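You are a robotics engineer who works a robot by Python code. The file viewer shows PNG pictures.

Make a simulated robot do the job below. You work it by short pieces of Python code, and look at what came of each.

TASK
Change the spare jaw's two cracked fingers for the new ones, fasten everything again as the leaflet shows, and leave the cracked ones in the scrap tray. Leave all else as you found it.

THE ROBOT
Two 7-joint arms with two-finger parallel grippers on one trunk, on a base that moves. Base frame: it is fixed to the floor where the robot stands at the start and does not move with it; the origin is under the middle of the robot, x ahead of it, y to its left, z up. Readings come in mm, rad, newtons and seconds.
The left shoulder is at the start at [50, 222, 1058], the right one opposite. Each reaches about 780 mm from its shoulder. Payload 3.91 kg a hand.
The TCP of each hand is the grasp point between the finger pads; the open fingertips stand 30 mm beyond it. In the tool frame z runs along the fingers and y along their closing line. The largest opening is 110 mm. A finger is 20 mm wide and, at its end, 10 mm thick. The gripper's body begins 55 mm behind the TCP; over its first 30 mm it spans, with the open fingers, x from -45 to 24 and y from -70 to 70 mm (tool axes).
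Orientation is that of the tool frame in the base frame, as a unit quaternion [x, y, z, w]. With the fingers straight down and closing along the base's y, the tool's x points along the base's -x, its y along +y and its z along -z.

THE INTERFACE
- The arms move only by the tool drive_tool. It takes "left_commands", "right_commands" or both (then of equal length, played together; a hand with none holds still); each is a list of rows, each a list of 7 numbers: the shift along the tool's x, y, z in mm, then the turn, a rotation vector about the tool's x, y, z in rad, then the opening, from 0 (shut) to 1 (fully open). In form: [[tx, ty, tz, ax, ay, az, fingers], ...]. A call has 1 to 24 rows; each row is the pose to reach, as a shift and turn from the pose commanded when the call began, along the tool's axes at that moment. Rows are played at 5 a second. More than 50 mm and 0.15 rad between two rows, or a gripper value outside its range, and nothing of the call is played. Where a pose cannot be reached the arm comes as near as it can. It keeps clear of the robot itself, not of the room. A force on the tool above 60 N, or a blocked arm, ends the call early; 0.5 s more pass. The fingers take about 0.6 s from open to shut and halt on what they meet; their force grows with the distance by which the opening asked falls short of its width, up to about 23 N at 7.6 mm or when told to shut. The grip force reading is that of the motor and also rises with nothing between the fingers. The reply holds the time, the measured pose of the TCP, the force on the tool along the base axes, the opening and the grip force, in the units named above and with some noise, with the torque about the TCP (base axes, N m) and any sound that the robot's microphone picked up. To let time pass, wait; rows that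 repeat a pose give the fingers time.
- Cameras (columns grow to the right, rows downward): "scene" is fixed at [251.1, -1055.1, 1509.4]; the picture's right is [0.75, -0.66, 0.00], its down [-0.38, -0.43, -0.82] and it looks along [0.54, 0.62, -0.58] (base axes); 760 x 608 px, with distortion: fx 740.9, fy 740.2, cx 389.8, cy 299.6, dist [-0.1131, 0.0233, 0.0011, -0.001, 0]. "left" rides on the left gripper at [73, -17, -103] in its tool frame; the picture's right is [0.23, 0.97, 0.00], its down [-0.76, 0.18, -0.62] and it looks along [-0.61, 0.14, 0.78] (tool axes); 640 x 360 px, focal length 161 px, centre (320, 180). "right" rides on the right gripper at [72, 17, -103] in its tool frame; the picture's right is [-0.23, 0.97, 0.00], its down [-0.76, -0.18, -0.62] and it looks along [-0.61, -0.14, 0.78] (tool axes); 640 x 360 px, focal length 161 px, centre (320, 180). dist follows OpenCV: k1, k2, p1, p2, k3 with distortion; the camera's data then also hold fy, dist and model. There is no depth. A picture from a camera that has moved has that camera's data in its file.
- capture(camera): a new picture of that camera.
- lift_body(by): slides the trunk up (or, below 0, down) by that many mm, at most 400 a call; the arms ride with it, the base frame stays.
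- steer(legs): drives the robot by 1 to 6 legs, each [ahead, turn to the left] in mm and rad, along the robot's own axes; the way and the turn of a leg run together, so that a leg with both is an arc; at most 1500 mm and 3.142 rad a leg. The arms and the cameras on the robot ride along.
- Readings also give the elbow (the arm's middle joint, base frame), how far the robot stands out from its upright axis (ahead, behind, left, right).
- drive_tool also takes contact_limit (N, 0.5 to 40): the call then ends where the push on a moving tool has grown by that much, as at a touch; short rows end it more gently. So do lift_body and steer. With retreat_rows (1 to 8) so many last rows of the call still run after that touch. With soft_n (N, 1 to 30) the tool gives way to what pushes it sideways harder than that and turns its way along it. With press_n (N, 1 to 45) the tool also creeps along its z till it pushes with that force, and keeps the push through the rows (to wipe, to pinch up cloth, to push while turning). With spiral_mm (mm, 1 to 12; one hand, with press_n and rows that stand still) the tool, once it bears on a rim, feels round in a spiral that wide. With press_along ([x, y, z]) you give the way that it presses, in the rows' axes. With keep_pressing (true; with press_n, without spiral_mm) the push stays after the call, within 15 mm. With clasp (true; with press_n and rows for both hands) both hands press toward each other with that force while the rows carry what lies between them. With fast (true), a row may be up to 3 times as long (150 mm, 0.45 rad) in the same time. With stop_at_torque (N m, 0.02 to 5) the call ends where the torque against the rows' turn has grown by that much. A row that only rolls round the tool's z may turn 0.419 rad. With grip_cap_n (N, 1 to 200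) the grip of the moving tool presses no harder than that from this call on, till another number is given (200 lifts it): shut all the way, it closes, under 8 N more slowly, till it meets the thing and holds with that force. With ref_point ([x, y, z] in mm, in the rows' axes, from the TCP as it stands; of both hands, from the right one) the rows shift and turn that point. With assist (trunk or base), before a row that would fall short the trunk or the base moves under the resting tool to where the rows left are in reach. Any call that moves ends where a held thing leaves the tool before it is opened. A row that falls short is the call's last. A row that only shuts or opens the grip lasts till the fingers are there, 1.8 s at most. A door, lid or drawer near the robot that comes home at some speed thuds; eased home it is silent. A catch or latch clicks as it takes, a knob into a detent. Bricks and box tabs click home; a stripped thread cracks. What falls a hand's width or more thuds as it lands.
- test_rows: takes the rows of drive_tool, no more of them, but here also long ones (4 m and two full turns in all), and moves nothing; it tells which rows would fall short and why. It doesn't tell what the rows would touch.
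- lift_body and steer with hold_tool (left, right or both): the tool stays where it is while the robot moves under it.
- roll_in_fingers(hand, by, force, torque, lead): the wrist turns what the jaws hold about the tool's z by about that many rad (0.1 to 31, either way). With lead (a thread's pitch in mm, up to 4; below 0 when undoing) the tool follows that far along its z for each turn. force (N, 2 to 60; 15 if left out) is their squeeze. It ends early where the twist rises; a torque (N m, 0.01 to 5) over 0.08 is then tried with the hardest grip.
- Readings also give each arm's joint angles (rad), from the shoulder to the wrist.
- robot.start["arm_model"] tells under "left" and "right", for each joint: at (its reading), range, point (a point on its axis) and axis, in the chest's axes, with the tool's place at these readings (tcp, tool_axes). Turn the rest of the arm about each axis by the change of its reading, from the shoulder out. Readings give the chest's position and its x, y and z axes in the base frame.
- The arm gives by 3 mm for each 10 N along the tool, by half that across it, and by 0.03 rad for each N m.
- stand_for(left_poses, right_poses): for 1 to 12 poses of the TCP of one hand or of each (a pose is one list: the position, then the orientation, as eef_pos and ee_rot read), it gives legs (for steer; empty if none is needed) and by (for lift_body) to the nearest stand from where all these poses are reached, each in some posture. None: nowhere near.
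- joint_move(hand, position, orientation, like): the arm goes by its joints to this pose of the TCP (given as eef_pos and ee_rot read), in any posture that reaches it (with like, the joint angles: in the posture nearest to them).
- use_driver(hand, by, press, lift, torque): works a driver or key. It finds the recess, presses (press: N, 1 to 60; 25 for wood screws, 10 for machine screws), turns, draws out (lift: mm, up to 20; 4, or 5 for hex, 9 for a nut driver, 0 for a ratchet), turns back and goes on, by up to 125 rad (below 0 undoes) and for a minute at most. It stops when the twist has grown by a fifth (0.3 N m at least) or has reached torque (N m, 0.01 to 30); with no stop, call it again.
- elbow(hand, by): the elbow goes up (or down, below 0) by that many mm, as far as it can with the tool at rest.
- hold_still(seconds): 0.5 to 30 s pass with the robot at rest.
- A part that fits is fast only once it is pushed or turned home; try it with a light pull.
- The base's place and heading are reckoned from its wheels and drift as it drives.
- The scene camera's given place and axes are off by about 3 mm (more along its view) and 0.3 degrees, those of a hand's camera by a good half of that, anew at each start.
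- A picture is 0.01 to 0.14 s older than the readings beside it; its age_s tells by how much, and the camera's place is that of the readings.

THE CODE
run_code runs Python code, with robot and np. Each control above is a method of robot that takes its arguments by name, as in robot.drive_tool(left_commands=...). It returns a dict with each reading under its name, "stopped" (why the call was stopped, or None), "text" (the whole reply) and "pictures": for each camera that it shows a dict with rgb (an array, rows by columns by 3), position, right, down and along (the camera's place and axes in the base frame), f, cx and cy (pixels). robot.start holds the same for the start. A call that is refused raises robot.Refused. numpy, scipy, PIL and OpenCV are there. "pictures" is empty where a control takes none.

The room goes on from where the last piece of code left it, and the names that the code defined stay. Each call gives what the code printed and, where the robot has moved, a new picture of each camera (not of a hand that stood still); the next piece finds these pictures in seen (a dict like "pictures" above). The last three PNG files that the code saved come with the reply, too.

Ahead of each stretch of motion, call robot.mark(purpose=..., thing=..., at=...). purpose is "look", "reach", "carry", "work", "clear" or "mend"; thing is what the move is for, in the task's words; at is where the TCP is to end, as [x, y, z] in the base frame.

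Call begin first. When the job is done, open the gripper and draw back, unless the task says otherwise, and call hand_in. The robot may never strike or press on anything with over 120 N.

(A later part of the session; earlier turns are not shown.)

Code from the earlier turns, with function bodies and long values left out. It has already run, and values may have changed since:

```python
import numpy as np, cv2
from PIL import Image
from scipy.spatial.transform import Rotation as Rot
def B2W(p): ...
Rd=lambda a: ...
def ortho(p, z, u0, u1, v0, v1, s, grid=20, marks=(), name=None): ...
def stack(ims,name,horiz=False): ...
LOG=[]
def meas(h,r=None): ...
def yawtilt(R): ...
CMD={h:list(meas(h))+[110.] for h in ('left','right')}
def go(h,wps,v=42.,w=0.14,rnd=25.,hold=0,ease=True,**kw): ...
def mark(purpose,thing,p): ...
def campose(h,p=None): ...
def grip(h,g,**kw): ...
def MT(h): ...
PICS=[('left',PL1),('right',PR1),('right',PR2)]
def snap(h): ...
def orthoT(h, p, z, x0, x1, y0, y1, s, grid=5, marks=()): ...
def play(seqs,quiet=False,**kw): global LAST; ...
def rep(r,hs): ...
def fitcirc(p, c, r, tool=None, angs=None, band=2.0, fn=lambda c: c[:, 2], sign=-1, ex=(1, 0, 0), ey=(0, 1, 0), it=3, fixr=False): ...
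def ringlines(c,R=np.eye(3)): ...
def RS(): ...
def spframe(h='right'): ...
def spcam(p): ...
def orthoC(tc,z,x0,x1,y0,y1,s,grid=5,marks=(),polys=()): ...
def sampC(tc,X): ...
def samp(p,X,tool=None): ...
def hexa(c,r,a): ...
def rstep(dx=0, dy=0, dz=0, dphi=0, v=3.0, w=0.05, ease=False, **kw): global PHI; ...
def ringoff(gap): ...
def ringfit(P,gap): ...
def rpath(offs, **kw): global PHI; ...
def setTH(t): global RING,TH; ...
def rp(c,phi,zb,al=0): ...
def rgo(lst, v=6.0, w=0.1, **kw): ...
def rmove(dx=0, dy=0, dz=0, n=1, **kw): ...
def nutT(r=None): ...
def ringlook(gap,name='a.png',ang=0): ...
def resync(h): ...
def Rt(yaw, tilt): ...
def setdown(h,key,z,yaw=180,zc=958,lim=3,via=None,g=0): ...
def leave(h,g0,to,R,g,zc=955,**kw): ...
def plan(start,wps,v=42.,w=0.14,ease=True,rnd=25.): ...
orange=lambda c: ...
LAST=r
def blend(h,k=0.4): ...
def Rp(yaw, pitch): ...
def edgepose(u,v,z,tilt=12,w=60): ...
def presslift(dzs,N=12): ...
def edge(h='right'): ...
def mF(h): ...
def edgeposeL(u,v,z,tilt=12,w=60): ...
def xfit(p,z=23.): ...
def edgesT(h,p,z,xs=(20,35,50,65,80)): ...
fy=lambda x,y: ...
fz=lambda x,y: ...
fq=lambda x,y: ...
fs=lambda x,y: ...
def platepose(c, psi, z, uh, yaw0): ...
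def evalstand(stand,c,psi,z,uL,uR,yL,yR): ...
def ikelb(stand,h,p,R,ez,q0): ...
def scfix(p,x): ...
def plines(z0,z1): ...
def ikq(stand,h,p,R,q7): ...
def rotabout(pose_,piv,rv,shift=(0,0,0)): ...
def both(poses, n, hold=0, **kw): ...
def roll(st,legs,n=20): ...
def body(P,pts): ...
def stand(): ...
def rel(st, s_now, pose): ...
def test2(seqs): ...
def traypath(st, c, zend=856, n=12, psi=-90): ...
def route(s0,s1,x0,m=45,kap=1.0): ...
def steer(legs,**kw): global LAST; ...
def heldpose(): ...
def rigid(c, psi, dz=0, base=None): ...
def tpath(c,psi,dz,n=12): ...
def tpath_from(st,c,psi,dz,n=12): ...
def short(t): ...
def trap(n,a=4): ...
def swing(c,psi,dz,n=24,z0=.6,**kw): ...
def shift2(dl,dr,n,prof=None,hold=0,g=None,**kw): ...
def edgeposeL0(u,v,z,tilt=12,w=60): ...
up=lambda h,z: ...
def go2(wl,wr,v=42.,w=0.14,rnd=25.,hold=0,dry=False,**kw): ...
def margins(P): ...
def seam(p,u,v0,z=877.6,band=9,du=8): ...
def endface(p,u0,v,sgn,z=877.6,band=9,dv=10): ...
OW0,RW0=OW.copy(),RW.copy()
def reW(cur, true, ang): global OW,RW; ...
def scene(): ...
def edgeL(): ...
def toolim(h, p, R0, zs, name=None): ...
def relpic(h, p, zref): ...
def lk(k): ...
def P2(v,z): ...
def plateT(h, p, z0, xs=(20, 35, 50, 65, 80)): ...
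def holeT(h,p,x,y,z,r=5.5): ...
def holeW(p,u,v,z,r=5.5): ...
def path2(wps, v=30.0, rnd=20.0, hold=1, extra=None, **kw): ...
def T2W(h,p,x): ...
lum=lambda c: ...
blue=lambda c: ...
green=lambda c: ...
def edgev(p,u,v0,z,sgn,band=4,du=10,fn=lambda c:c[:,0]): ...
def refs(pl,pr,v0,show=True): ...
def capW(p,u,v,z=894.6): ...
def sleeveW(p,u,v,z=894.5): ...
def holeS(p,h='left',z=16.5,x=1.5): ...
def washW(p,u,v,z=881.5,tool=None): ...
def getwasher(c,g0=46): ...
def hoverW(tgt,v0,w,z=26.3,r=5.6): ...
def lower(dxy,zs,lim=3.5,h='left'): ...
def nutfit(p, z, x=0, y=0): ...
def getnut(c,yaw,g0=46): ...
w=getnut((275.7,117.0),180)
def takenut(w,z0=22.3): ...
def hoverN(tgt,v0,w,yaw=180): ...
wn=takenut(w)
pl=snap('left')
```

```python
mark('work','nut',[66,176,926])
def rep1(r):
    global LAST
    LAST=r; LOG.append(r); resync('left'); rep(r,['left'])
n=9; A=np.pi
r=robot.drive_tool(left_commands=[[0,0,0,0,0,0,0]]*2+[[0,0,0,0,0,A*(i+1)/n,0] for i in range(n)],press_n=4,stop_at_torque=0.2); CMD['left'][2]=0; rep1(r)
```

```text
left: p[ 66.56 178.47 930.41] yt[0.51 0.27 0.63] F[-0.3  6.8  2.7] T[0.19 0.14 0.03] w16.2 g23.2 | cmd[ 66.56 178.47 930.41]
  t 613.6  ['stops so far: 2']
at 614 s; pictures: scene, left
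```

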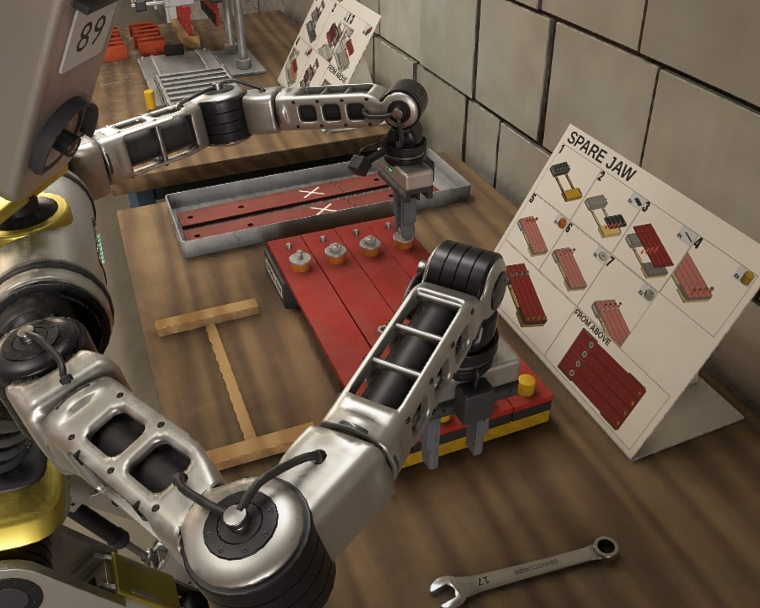

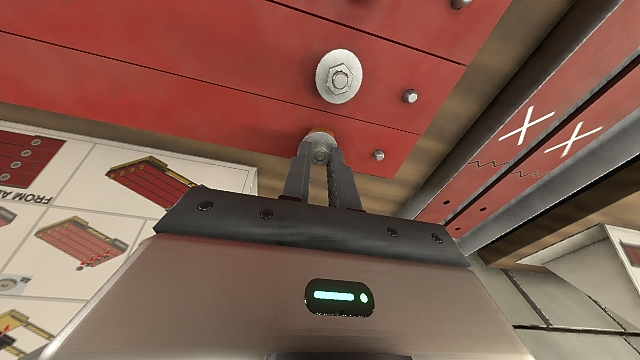

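```python
def rel1(dW,n=1,hold=2,g=0,**kw):
    R=CMD['left'][1]; t=R.T@np.array(dW,float)
    r=robot.drive_tool(left_commands=[list(t*min(1,(i+1)/n))+[0,0,0,g/110] for i in range(n+hold)],**kw); rep1(r); print(mF('left')); return r
r=rel1([0.4,1.5,3.4],2,2)
```

```text
left: p[ 66.93 178.82 930.46] yt[0.33 0.13 0.36] F[-1.8  3.3 -1.5] T[0.14 0.08 0.  ] w16.2 g23.0 | cmd[ 66.93 178.82 930.46]
  t 614.5  ['stops so far: 2']
[-2.2  3.2 -2.4]
at 615 s; pictures: scene
```

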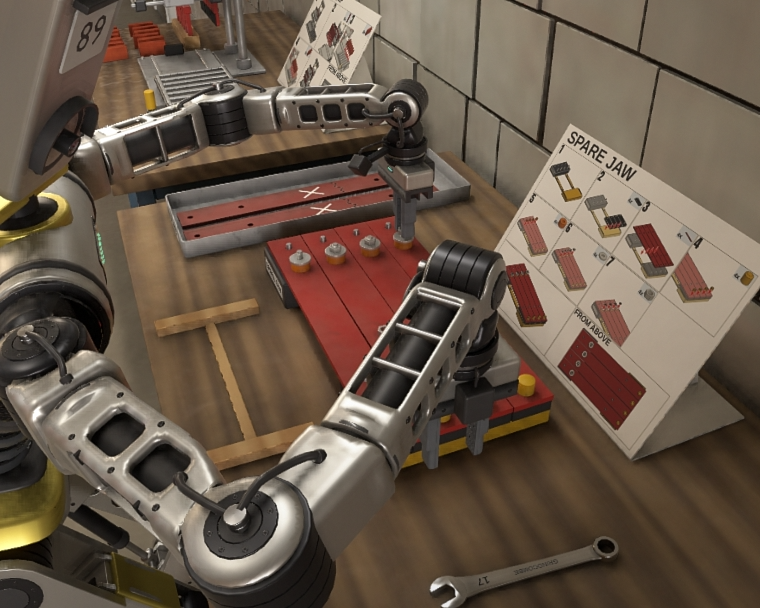

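```python
def rollnut(by,**kw):
    r=robot.roll_in_fingers(hand='left',by=by,force=15,lead=1.5,**kw); rep1(r); CMD['left'][2]=r['left_width']; print(r['stopped']); return r
r=rollnut(27,torque=0.3)
pl=snap('left'); ortho(pl,903.5+1.3,40,92,150,202,16,5,name='g.png')
```

```text
left: p[ 67.46 178.39 927.61] yt[359.22  -0.13   0.93] F[-0.3 -0.3 -0.3] T[0.02 0.02 0.03] w26.3 g0.1 | cmd[ 67.46 178.39 927.61]
  t 676.1  ['stops so far: 2', 'fingers rolled: 18.85', 'strokes: 7']
None
at 676 s; pictures: scene, left, g.png
```

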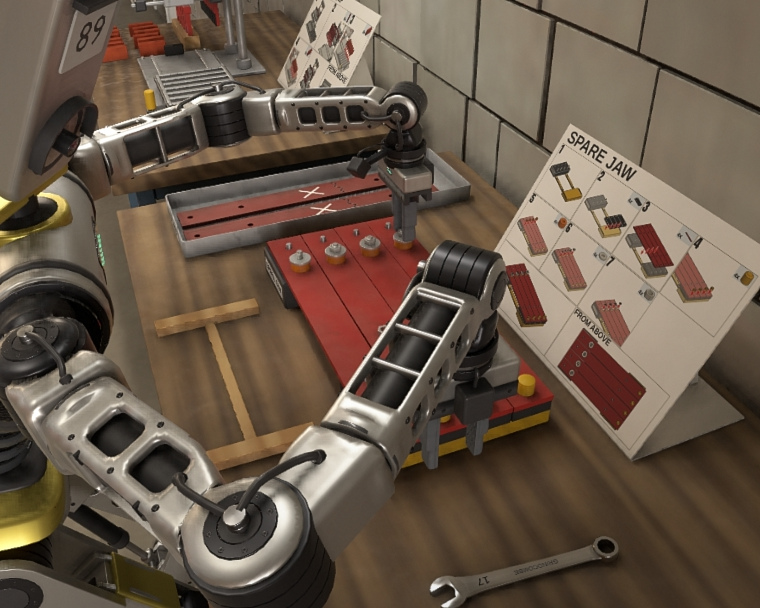

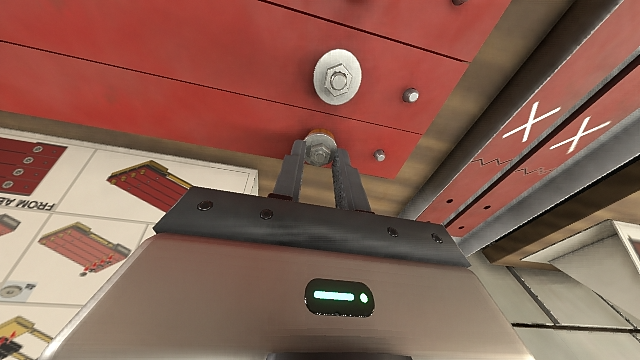

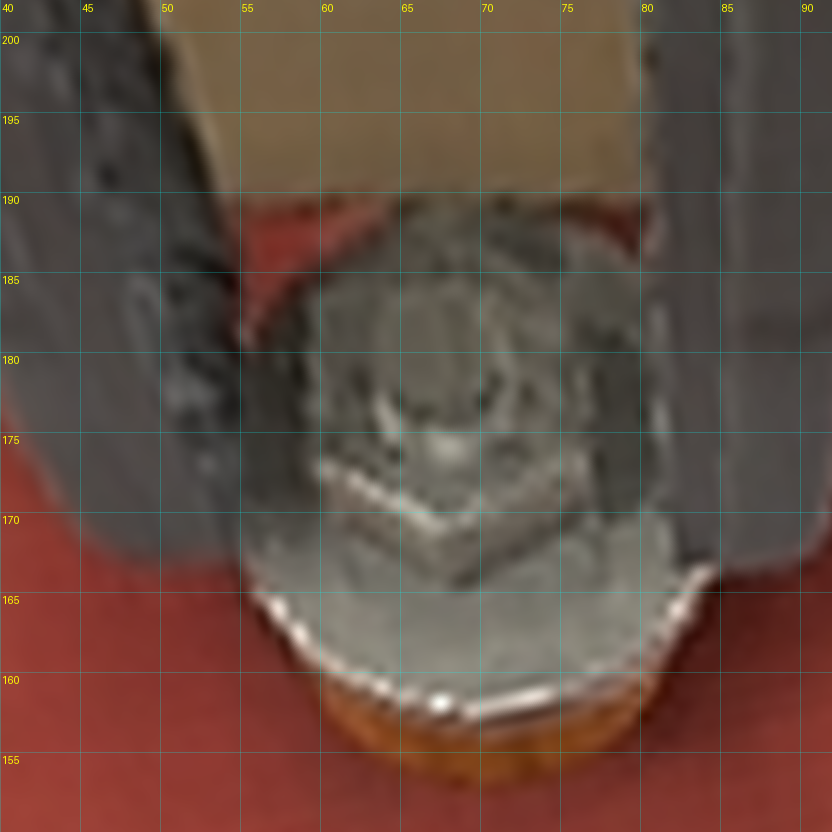

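```python
r=rollnut(9,torque=0.3)
print(r['text'][-500:])
pl=snap('left'); ortho(pl,903.5+1.3,40,92,150,202,16,5,name='g.png')
```

```text
left: p[ 66.16 177.19 926.36] yt[108.99  -0.37   0.89] F[-0.1 -0.7  1.1] T[-0.    0.03 -0.01] w27.8 g0.1 | cmd[ 66.16 177.19 926.36]
  t 716.9 STOP: the twist at the wrist rose to the torque asked for ['stops so far: 2', 'fingers rolled: 7.47', 'strokes: 5', 'stopped: the twist at the wrist rose to the torque asked for']
the twist at the wrist rose to the torque asked for
_width: 40.2
right_gripper_force: 0.0
right_joint angles: [1.71, 1.192, -1.473, 1.859, -1.452, 1.772, -0.88]
right_elbow: [380.4, -783.9, 1089.3]
trunk travel left (down, up): [-314.0, 169.0]
robot x, y, heading: [373.3, -262.0, -0.33]
stands out: [631.0, 293.0, 390.0, 555.0]
chest position: [373.3, -262.6, 1071.7]
chest axes: [[0.946, -0.3241, 0.0], [0.3241, 0.946, 0.0], [0.0, 0.0, 1.0]]
stops so far: 2
fingers rolled: 7.47
strokes: 5
stopped: the twist at the wrist rose to the torque asked for
at 717 s; pictures: scene, left, g.png
```

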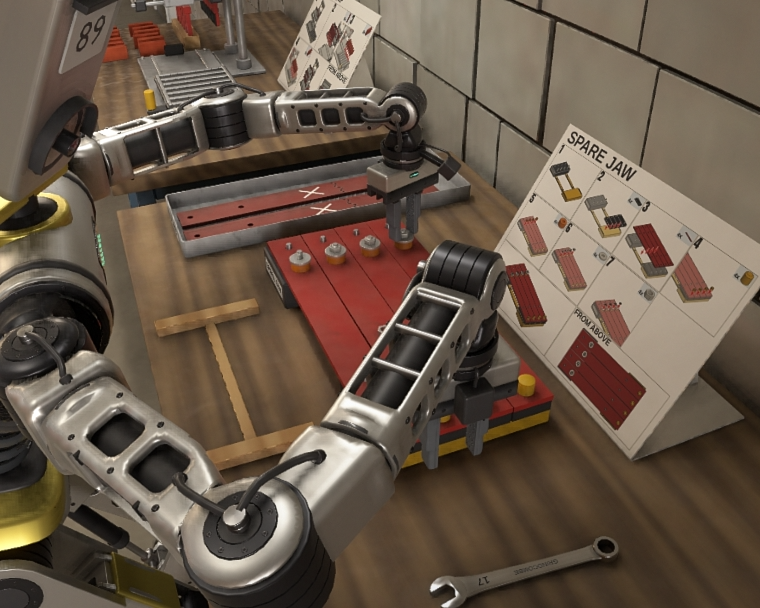

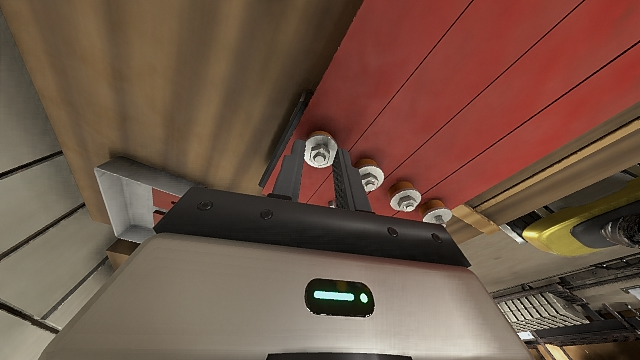

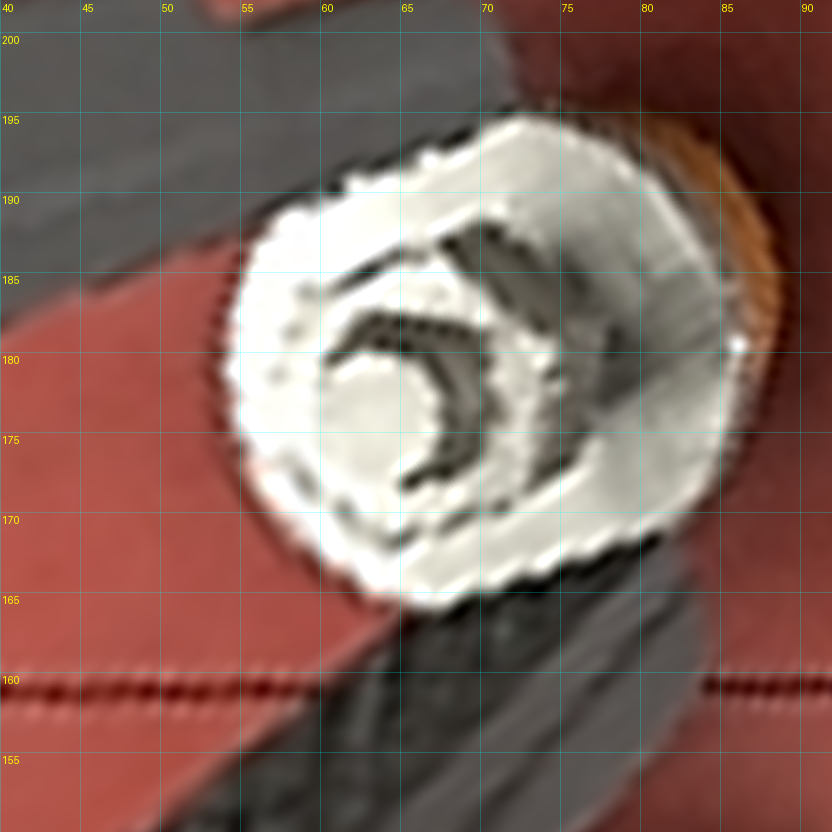

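```python
for r in LOG:
    if 44<r['time']<212:
        p=RW0.T@(np.array(r['right_eef_pos'])-OW0); R=RW0.T@Rot.from_quat(r['right_ee_rot']).as_matrix()
        if p[0]<200 and p[2]<945 and r['right_width']<25:
            ax=np.array([65.5,0.4 if p[1]<50 else 177.4,900]); key='right_mean force' if 'right_mean force' in r else 'right_force'
            F=RW0.T@np.array(r[key]); T=RW0.T@np.array(r['right_ft_torque']); a=(ax-p)/1000
            print(r['time'],p.round(1),np.round(yawtilt(R),1),F.round(1),T.round(2),'Tnut %.2f'%(T-np.cross(a,F))[2],'mean' if 'mean' in key else '',(r['stopped'] or '')[:70])
```

```text
44.6 [105.6 -66.4 935. ] [209.7   2.4  -3.9] [-0.1 -0.6 -1.6] [0.01 0.03 0.  ] Tnut -0.03  
45.2 [105.7 -68.3 934.8] [209.7   2.4  -3.9] [-0.1  0.1 -1.4] [ 0.06 -0.01  0.  ] Tnut -0.01  
46.7 [104.7 -68.7 933.7] [209.7   2.4  -3.9] [-0.6 -0.7 -0.5] [ 0.09  0.03 -0.02] Tnut -0.09  
48.7 [105.6 -67.7 931.6] [209.7   2.2  -3.7] [ 1.  -1.4  0.1] [0.11 0.07 0.  ] Tnut 0.01  
49.0 [105.6 -67.7 931.5] [209.7   2.2  -3.7] [ 0.4 -1.2 -0.6] [0.05 0.07 0.  ] Tnut -0.02  
50.3 [104.2 -65.7 928.8] [209.7   2.2  -3.8] [-0.1  0.4 -0.5] [0.04 0.04 0.03] Tnut 0.04  
52.2 [137.7 -39.  928.3] [240.1  -0.   -0.2] [-0.3  0.5 -2.3] [-0.01  0.02 -0.01] Tnut 0.02  
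53.2 [135.7 -40.3 923.7] [240.   -0.   -0.2] [ 0.2 -1.2 -1.5] [0.01 0.01 0.  ] Tnut -0.08  
53.9 [135.5 -38.6 921. ] [240.   -0.   -0.2] [ 0.1  0.8 -1.4] [ 0.03 -0.01 -0.01] Tnut 0.05  
55.3 [132.5 -37.7 927.7] [240.    7.2  -4. ] [-0.1 -0.3 -1. ] [0.02 0.04 0.02] Tnut -0.01  
56.1 [136.3 -31.8 926.6] [244.8   7.5  -3.4] [ 3.3 -2.3 -1.2] [ 0.05  0.01 -0.14] Tnut -0.20  
56.9 [138.7 -25.2 927.7] [249.9   7.9  -3. ] [ 2.5 -2.5 -0.5] [-0.    0.04 -0.05] Tnut -0.17  
57.6 [140.7 -18.7 928. ] [254.9   8.1  -2.4] [ 1.4 -1.1 -2. ] [-0.07 -0.04 -0.02] Tnut -0.08  
59.2 [142.7  10.9 926.6] [276.8   8.2   1. ] [ 4.9 -0.1 -2. ] [ 0.01 -0.1   0.01] Tnut -0.05  
62.5 [137.2 136.1 927.8] [239.9   0.2  -0. ] [ 0.5 -0.  -0.5] [0.04 0.04 0.02] Tnut 0.04  
63.4 [136.1 137.3 923.2] [240.    0.2  -0.1] [-0.7 -0.7 -1.1] [0.   0.   0.02] Tnut -0.06  
64.3 [136.4 138.2 920.2] [239.9   0.6  -0.1] [ 0.4 -0.3  1.1] [-0.07 -0.14 -0.01] Tnut -0.01  
64.9 [135.9 138.4 920.6] [239.9   1.6  -0.7] [ 2.3 -0.6  0.1] [ 0.03  0.02 -0.03] Tnut 0.02  
65.7 [136.7 139.8 921.4] [241.5   2.   -0.9] [ 2.5 -4.2  0.5] [-0.07  0.01 -0.07] Tnut -0.28  
66.3 [136.8 141.  921.4] [243.1   2.   -1.1] [ 3.2 -2.6 -0.7] [-0.03  0.01 -0.13] Tnut -0.20  
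66.8 [139.7 144.5 922. ] [245.1   1.7  -1.1] [ 3.1 -2.7 -0.6] [-0.09 -0.11 -0.09] Tnut -0.19  
67.6 [139.5 145.8 922.2] [246.6   2.1  -0.7] [ 3.7 -0.6 -0.5] [-0.04 -0.   -0.15] Tnut -0.08  
68.3 [142.9 155.  920.1] [253.    0.8   0. ] [ 3.1 -0.7 -1.3] [-0.03 -0.13 -0.02] Tnut -0.01  
69.3 [142.2 155.2 938.1] [252.9   0.6   0.1] [-0.2 -0.8 -1.8] [-0.01 -0.01 -0.02] Tnut -0.09
at 717 s; pictures: none, as the robot has not moved
```

```python
def nutang(p,v0,z=904.8):
    # corner angle of the hex from its radial profile
    best=None
    for du in np.arange(-2,2.1,.5):
      for dv in np.arange(-2,2.1,.5):
        for a in np.arange(0,60,1.5):
            pass
    return best
def snug(T=0.35,A=0.3,n=9):
    r=robot.drive_tool(left_commands=[[0,0,0,0,0,0,0]]); CMD['left'][2]=0; rep1(r); y0=yawtilt(campose('left')[1])[0]
    r=robot.drive_tool(left_commands=[[0,0,0,0,0,A*(i+1)/n,0] for i in range(n)],stop_at_torque=T); rep1(r)
    print('turned',round(y0-yawtilt(campose('left')[1])[0],1))
    return r
mark('work','nut',[66,177,926])
r=snug()
pl=snap('left'); stack([ortho(PICS[-2][1],904.8,50,82,161,193,20,5),ortho(pl,904.8,50,82,161,193,20,5)],'g.png',True)
```

```text
left: p[ 66.06 177.18 926.37] yt[109.05  -0.36   0.85] F[-0.2 -0.6  0.9] T[0.   0.   0.03] w16.4 g22.7 | cmd[ 66.06 177.18 926.37]
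  t 717.5  ['stops so far: 2']
left: p[ 67.84 177.22 926.04] yt[92.15 -0.26  1.09] F[-0.4 -0.4  0.3] T[-0.03 -0.    0.18] w18.1 g23.1 | cmd[ 67.84 177.22 926.04]
  t 720.0  ['stops so far: 2']
turned 16.9
at 720 s; pictures: scene, left, g.png
```

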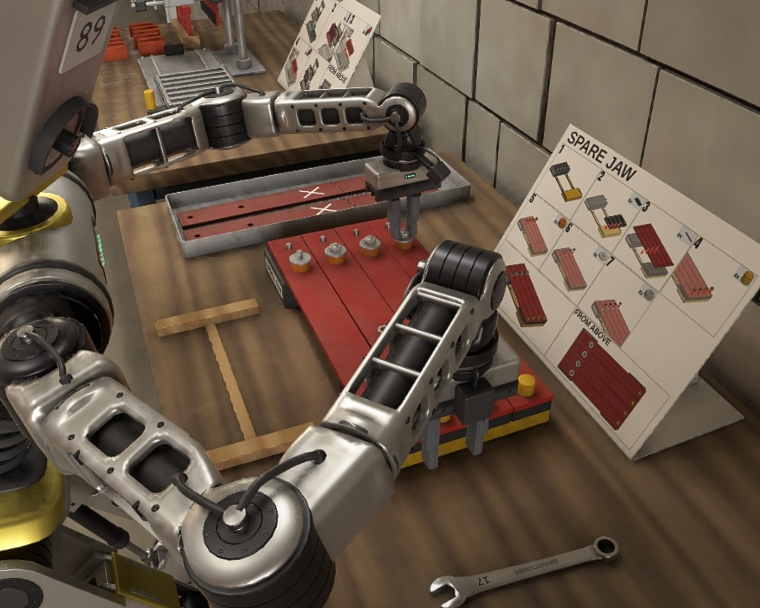

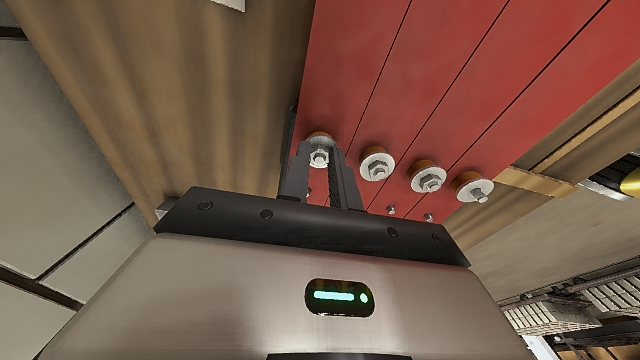

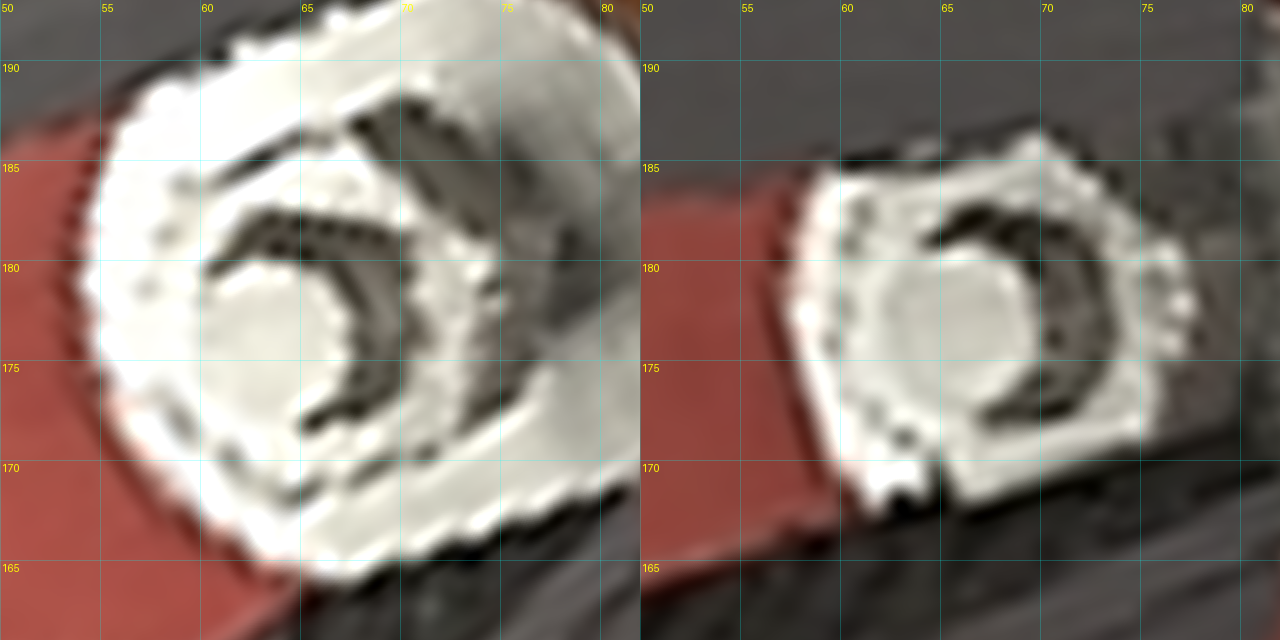

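```python
mark('clear','nut',[66,177,947])
CMD['left'][1]=Rd(yawtilt(CMD['left'][1])[0])
R0=campose('left')[1]; CMD['left'][1]=R0
w=getnut((275.6,57.4),181,g0=30)
```

```text
left: p[273.42  53.92 908.26] yt[180.53  -0.39  -0.11] F[-0.5 -1.  -0.2] T[-0.02  0.    0.  ] w30.0 g0.1 | cmd[275.6  57.4 909.3]
  t 723.7  ['stops so far: 2']
(array([ 3.03,  2.34, 22.3 ]), 5.39, 0.09)
at 724 s; pictures: scene, left, g.png
```

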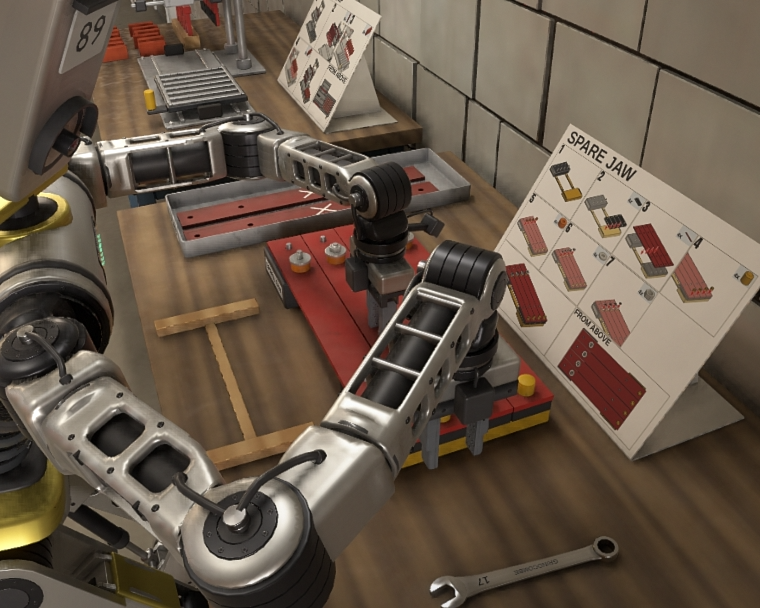

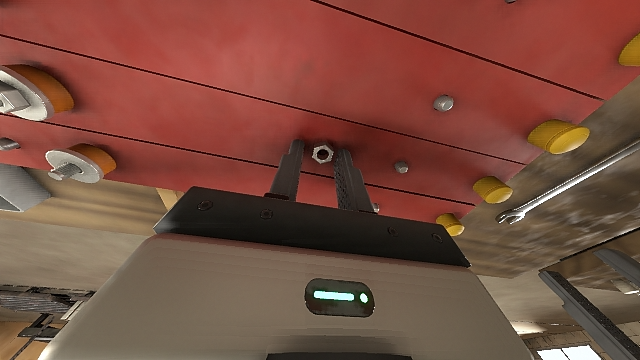

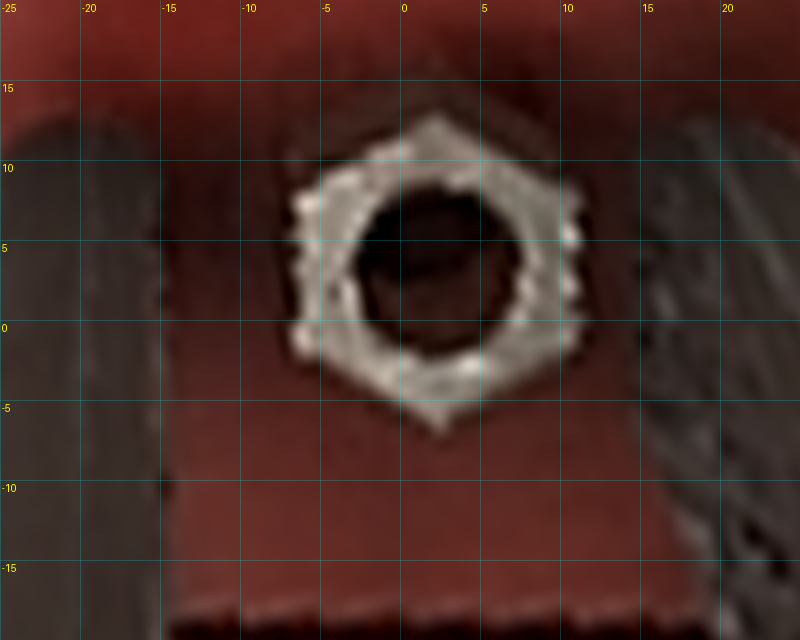

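```python
wn=takenut(w); blend('left',0.7); CMD['left'][1]=campose('left')[1]
mark('carry','nut',[66.5,0,935])
R=Rd(196); tgt=np.array([66.6,0.2,943.])-R@np.array([wn[0]-0.3,0,0])
blend('left',0.4); pL=CMD['left'][0].copy(); e=np.array([tgt[0]-pL[0],tgt[1]-pL[1],0.]); e/=np.linalg.norm(e)
go('left',[(pL+[0,0,14],),(np.r_[pL[:2],950]+e*60,),([tgt[0],tgt[1],950],R),(tgt,)],v=30,rnd=10,hold=1)
pl=snap('left'); c=nutfit(pl,wn[2],wn[0],wn[1]); hw=T2W('left',pl,c[0]); print(c,hw,campose('left')[0],meas('left')[0])
print(fitcirc(pl,[66,0,896.5],17,fn=blue,sign=-1,band=3,angs=np.r_[50:165:5],fixr=True),fitcirc(pl,[66,59,896.5],17,fn=blue,sign=-1,band=3))
ortho(pl,896.5,30,100,-35,85,8,5,marks=[(hw[0],hw[1],17),(hw[0],hw[1]+59,17)],name='g.png')
```

```text
left: p[275.45  57.94 911.27] yt[180.39  -0.32  -0.19] F[-0.1 -0.1 -0.2] T[ 0.01  0.01 -0.01] w16.2 g23.0 | cmd[277.44  60.97 910.24]
  t 724.8  ['stops so far: 2']
24.371141659023124 (array([-0.84,  0.27, 24.37]), 5.4, 0.09)
left: p[ 65.1    0.35 941.76] yt[196.17   0.03  -0.26] F[ 0.5  1.  -0.6] T[0.01 0.   0.01] w16.2 g23.0 | cmd[ 66.29   1.29 943.  ]
  t 727.3  ['stops so far: 2']
(array([-0.94,  0.32, 24.37]), 5.35, 0.15) [ 65.67  -0.52 916.45] [ 65.09   0.41 940.81] [ 65.1    0.28 942.7 ]
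(array([ 67.38,  -0.14, 896.5 ]), 17.0, 0.13) (array([ 66.2 ,  58.56, 896.5 ]), 16.91, 0.11)
at 727 s; pictures: scene, left, g.png
```

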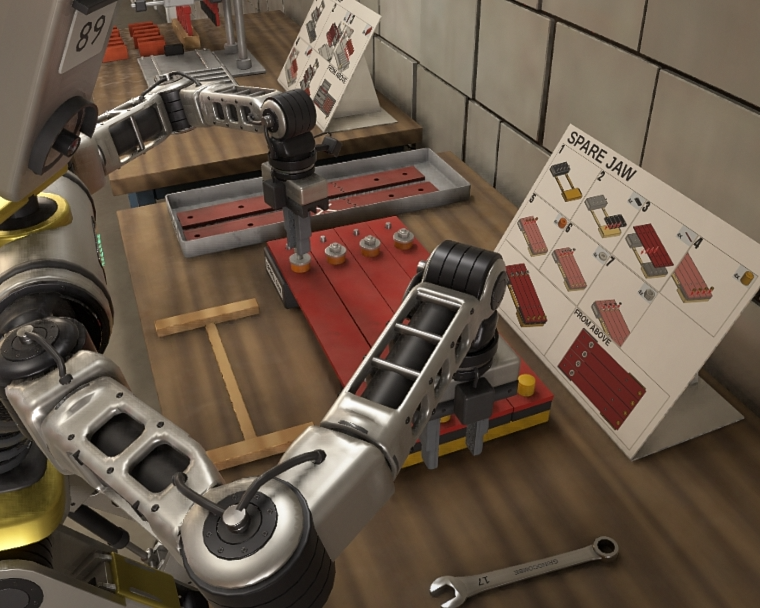

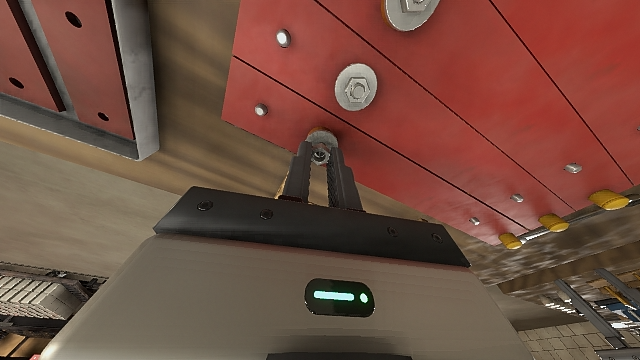

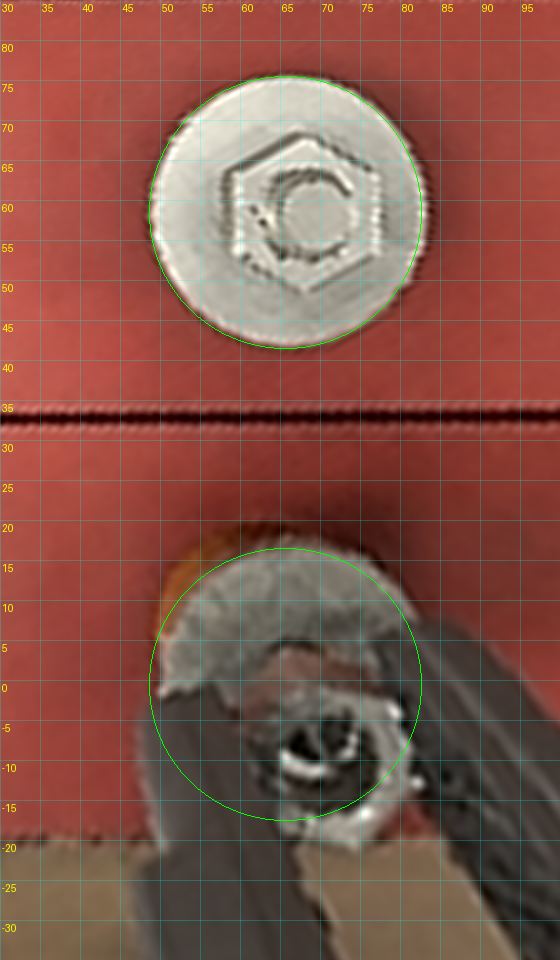

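```python
r=lower((0.7,0.1),[0.7,2.2,4,6,8,10],lim=4)
pl=snap('left'); Image.fromarray(pl['rgb'][115:185,280:360]).resize((960,840),Image.LANCZOS).save('g.png')
print([l for l in LAST['text'].split('\n') if 'joints allow' in l])
```

```text
left: p[ 66.32   0.89 935.24] yt[196.05   0.02  -0.24] F[-0.8 -0.3  0.5] T[0. 0. 0.] w16.2 g22.9 | cmd[ 66.99   1.39 935.24]
  t 729.1 STOP: stopped in row 6 (left hand): the force on the tool changed by as much as was asked; the commanded pose now lies on the row's line, as far along as th ['stops so far: 2']
[-0.8 -0.3  0.5]
["left joints allow a turn about the tool's z of: [4.363, -1.571]"]
at 729 s; pictures: scene, left, g.png
```

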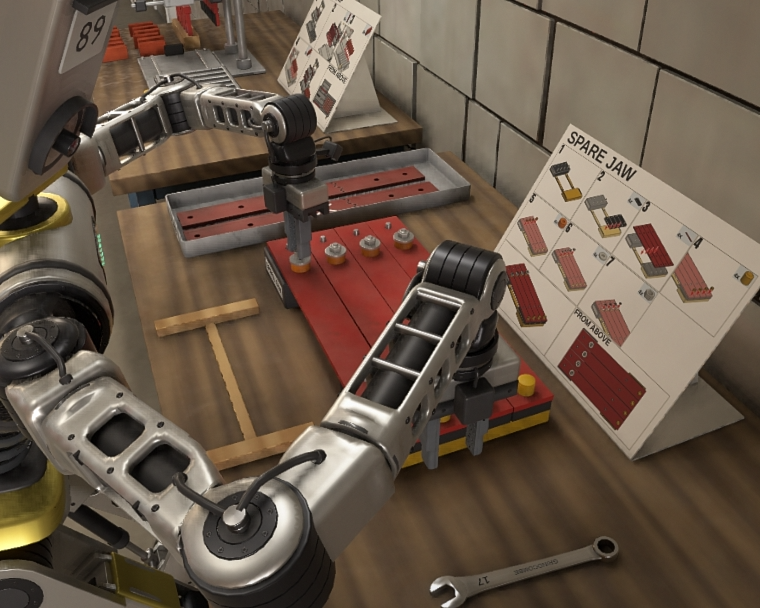

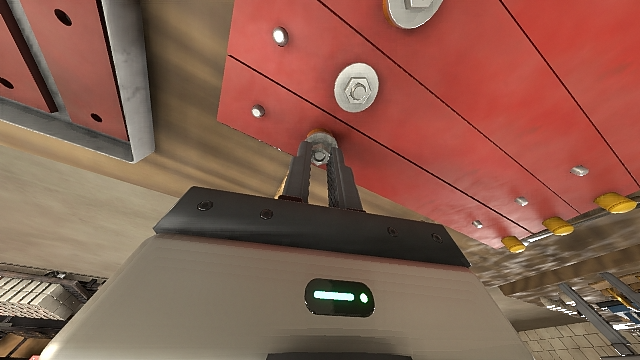

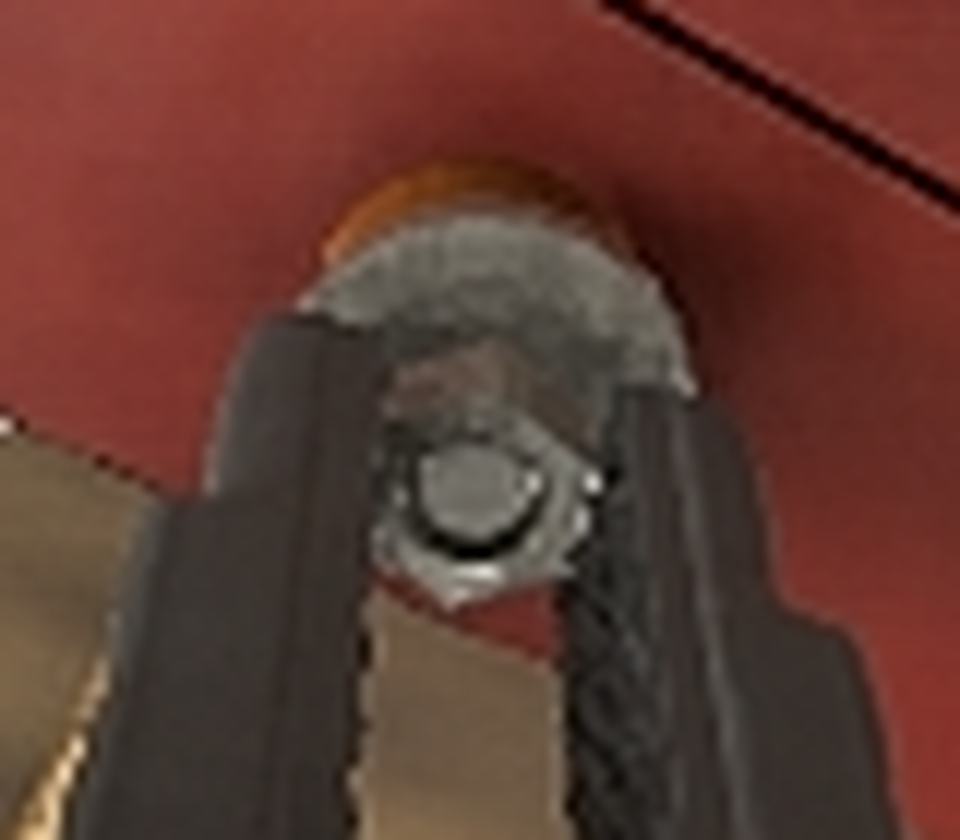

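```python
mark('work','nut',[66,0,927])
n=11; A=np.pi*4/3
r=robot.drive_tool(left_commands=[[0,0,0,0,0,0,0]]*2+[[0,0,0,0,0,A*(i+1)/n,0] for i in range(n)],press_n=4,stop_at_torque=0.2); CMD['left'][2]=0; rep1(r)
F=mF('left'); r=rel1([F[0]*.22,F[1]*.22,3.6],2,2)
```

```text
left: p[ 66.59   0.41 933.81] yt[316.17   0.07  -0.02] F[-0.8 -1.3  4.5] T[-0.08  0.02  0.04] w16.2 g23.1 | cmd[ 66.59   0.41 933.81]
  t 732.4  ['stops so far: 2']
left: p[ 66.43  -0.24 933.11] yt[316.42   0.15   0.03] F[ 1.9  0.  -8.7] T[-0.03 -0.   -0.02] w16.2 g23.2 | cmd[ 66.43  -0.24 933.11]
  t 733.3  ['stops so far: 2']
[ 0.7 -0.2 -7.2]
at 733 s; pictures: scene, left
```

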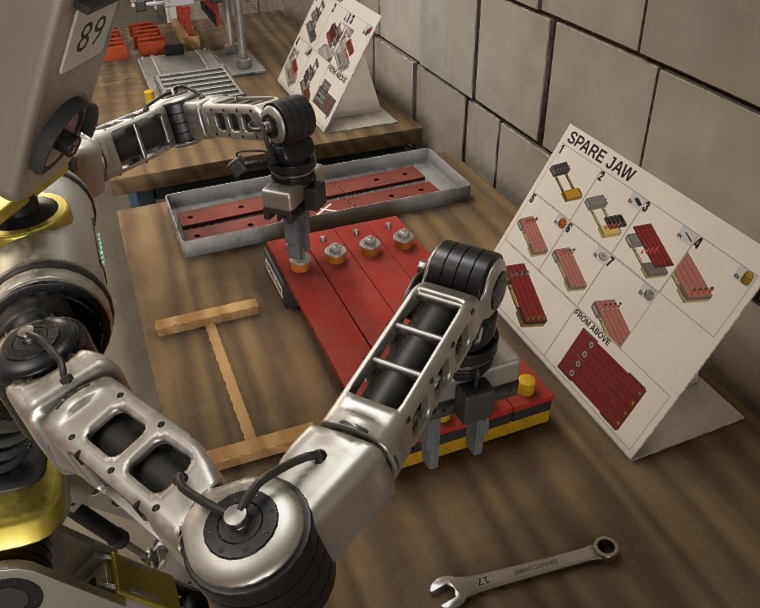

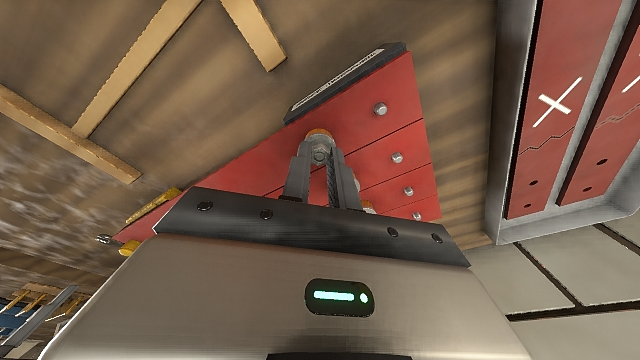

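```python
r=rel1([0,0,-3.6],1,0)
r=rollnut(27)
if not r['stopped']: r=rollnut(9)
pl=snap('left'); ortho(pl,904.8,40,92,-26,26,16,5,name='g.png')
```

```text
left: p[ 66.83   0.36 933.44] yt[316.56   0.22   0.12] F[ 0.8 -0.7  1.9] T[-0.05  0.   -0.05] w16.2 g22.5 | cmd[ 66.83   0.36 933.44]
  t 733.9  ['stops so far: 2']
[ 0.8 -0.7  1.9]
left: p[ 66.86   0.06 930.86] yt[326.26   0.27   0.17] F[ 0.4  0.3 -1.2] T[ 0.01 -0.05  0.02] w26.5 g0.1 | cmd[ 66.86   0.06 930.86]
  t 793.7  ['stops so far: 2', 'fingers rolled: 18.675', 'strokes: 7']
None
left: p[ 66.65   0.01 929.79] yt[104.74   0.55   0.31] F[ 0.3 -0.8 -0.5] T[-0.01  0.01  0.  ] w26.3 g0.0 | cmd[ 66.65   0.01 929.79]
  t 820.5 STOP: it turns too hard, or the strokes slip, at about 0.19 N m ['stops so far: 2', 'fingers rolled: 2.461', 'strokes: 4', 'stopped: it turns too hard, or the strokes slip, at about 0.19 N m']
it turns too hard, or the strokes slip, at about 0.19 N m
at 821 s; pictures: scene, left, g.png
```

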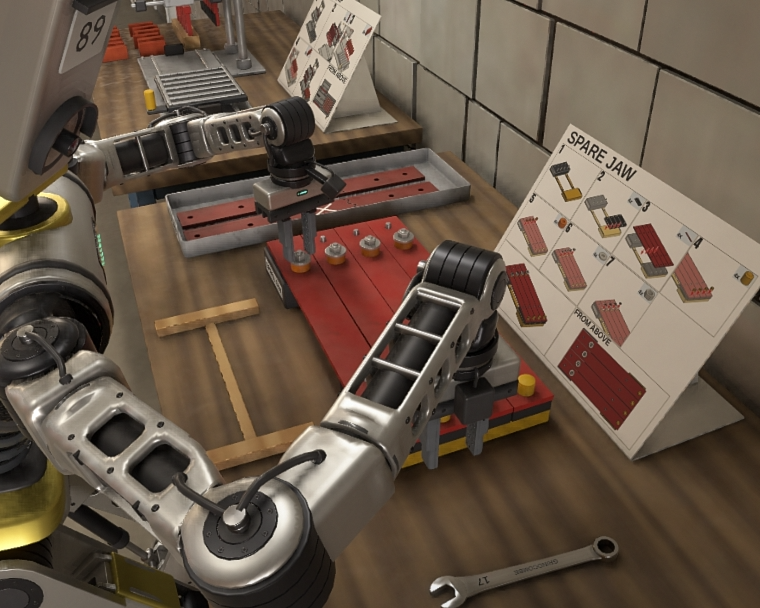

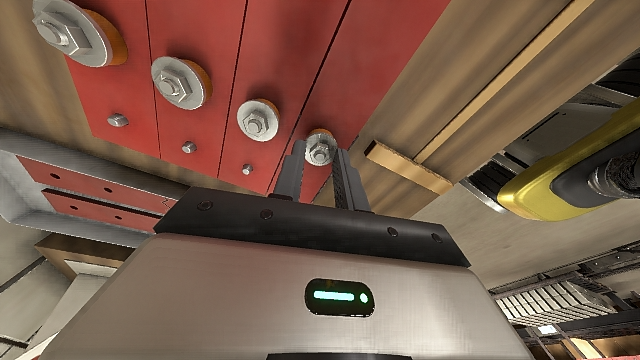

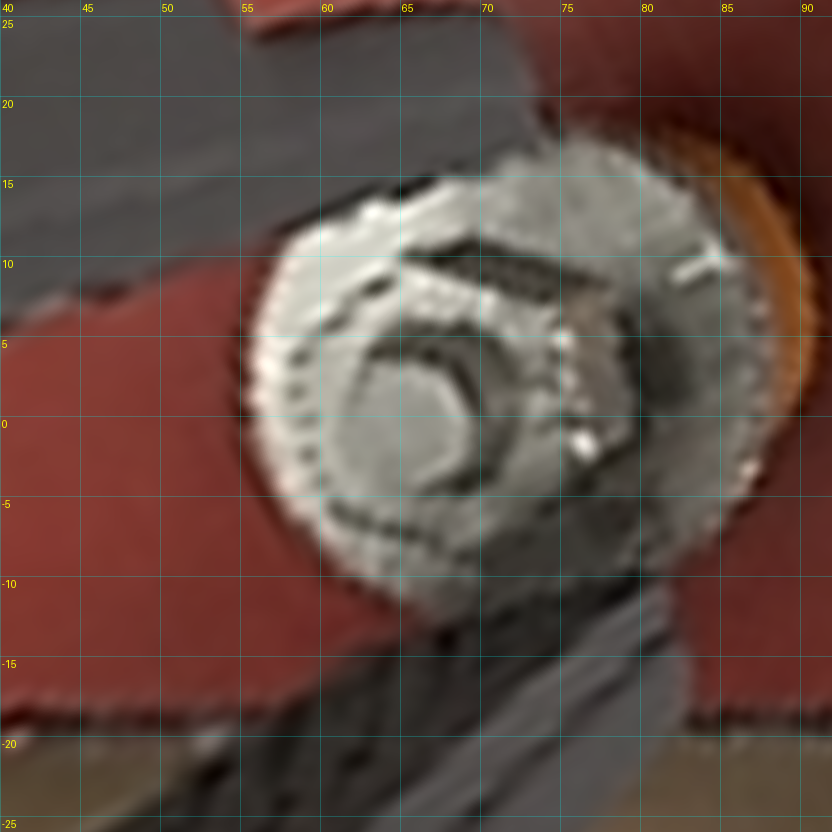

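```python
ps=scene(); Image.fromarray(ps['rgb'][215:285,280:425]).resize((1740,840),Image.LANCZOS).save('b.png')
P4=[x for h,x in PICS if h=='left' and abs(B2W(x['position'])[1]-217)<8 and abs(B2W(x['position'])[0]-129)<8]; print(len(P4))
stack([Image.fromarray(p['rgb'][120:180,290:350]).resize((840,840),Image.LANCZOS) for p in (pl,P4[-1])],'g.png',True)
for p,v0 in ((pl,0),(pl,59),(P4[-1],177)):
    print(v0,B2W(p['position']).round(1),campose('left',p)[0].round(1),fitcirc(p,[66.5,v0,896],17,fn=blue,sign=-1,band=3,angs=np.r_[-25:55:5,160:230:5]))
```

```text
1
0 [ 131.6   34.3 1034.4] [ 66.9   0.5 929.6] (array([ 68.06,   0.03, 896.  ]), 17.37, 0.17)
59 [ 131.6   34.3 1034.4] [ 66.9   0.5 929.6] (array([ 66.47,  59.5 , 896.  ]), 17.07, 0.09)
177 [ 129.5  214.5 1030.5] [ 65.9 176.9 926.3] (array([ 65.98, 176.64, 896.  ]), 16.98, 0.11)
at 821 s; pictures: b.png, g.png
```

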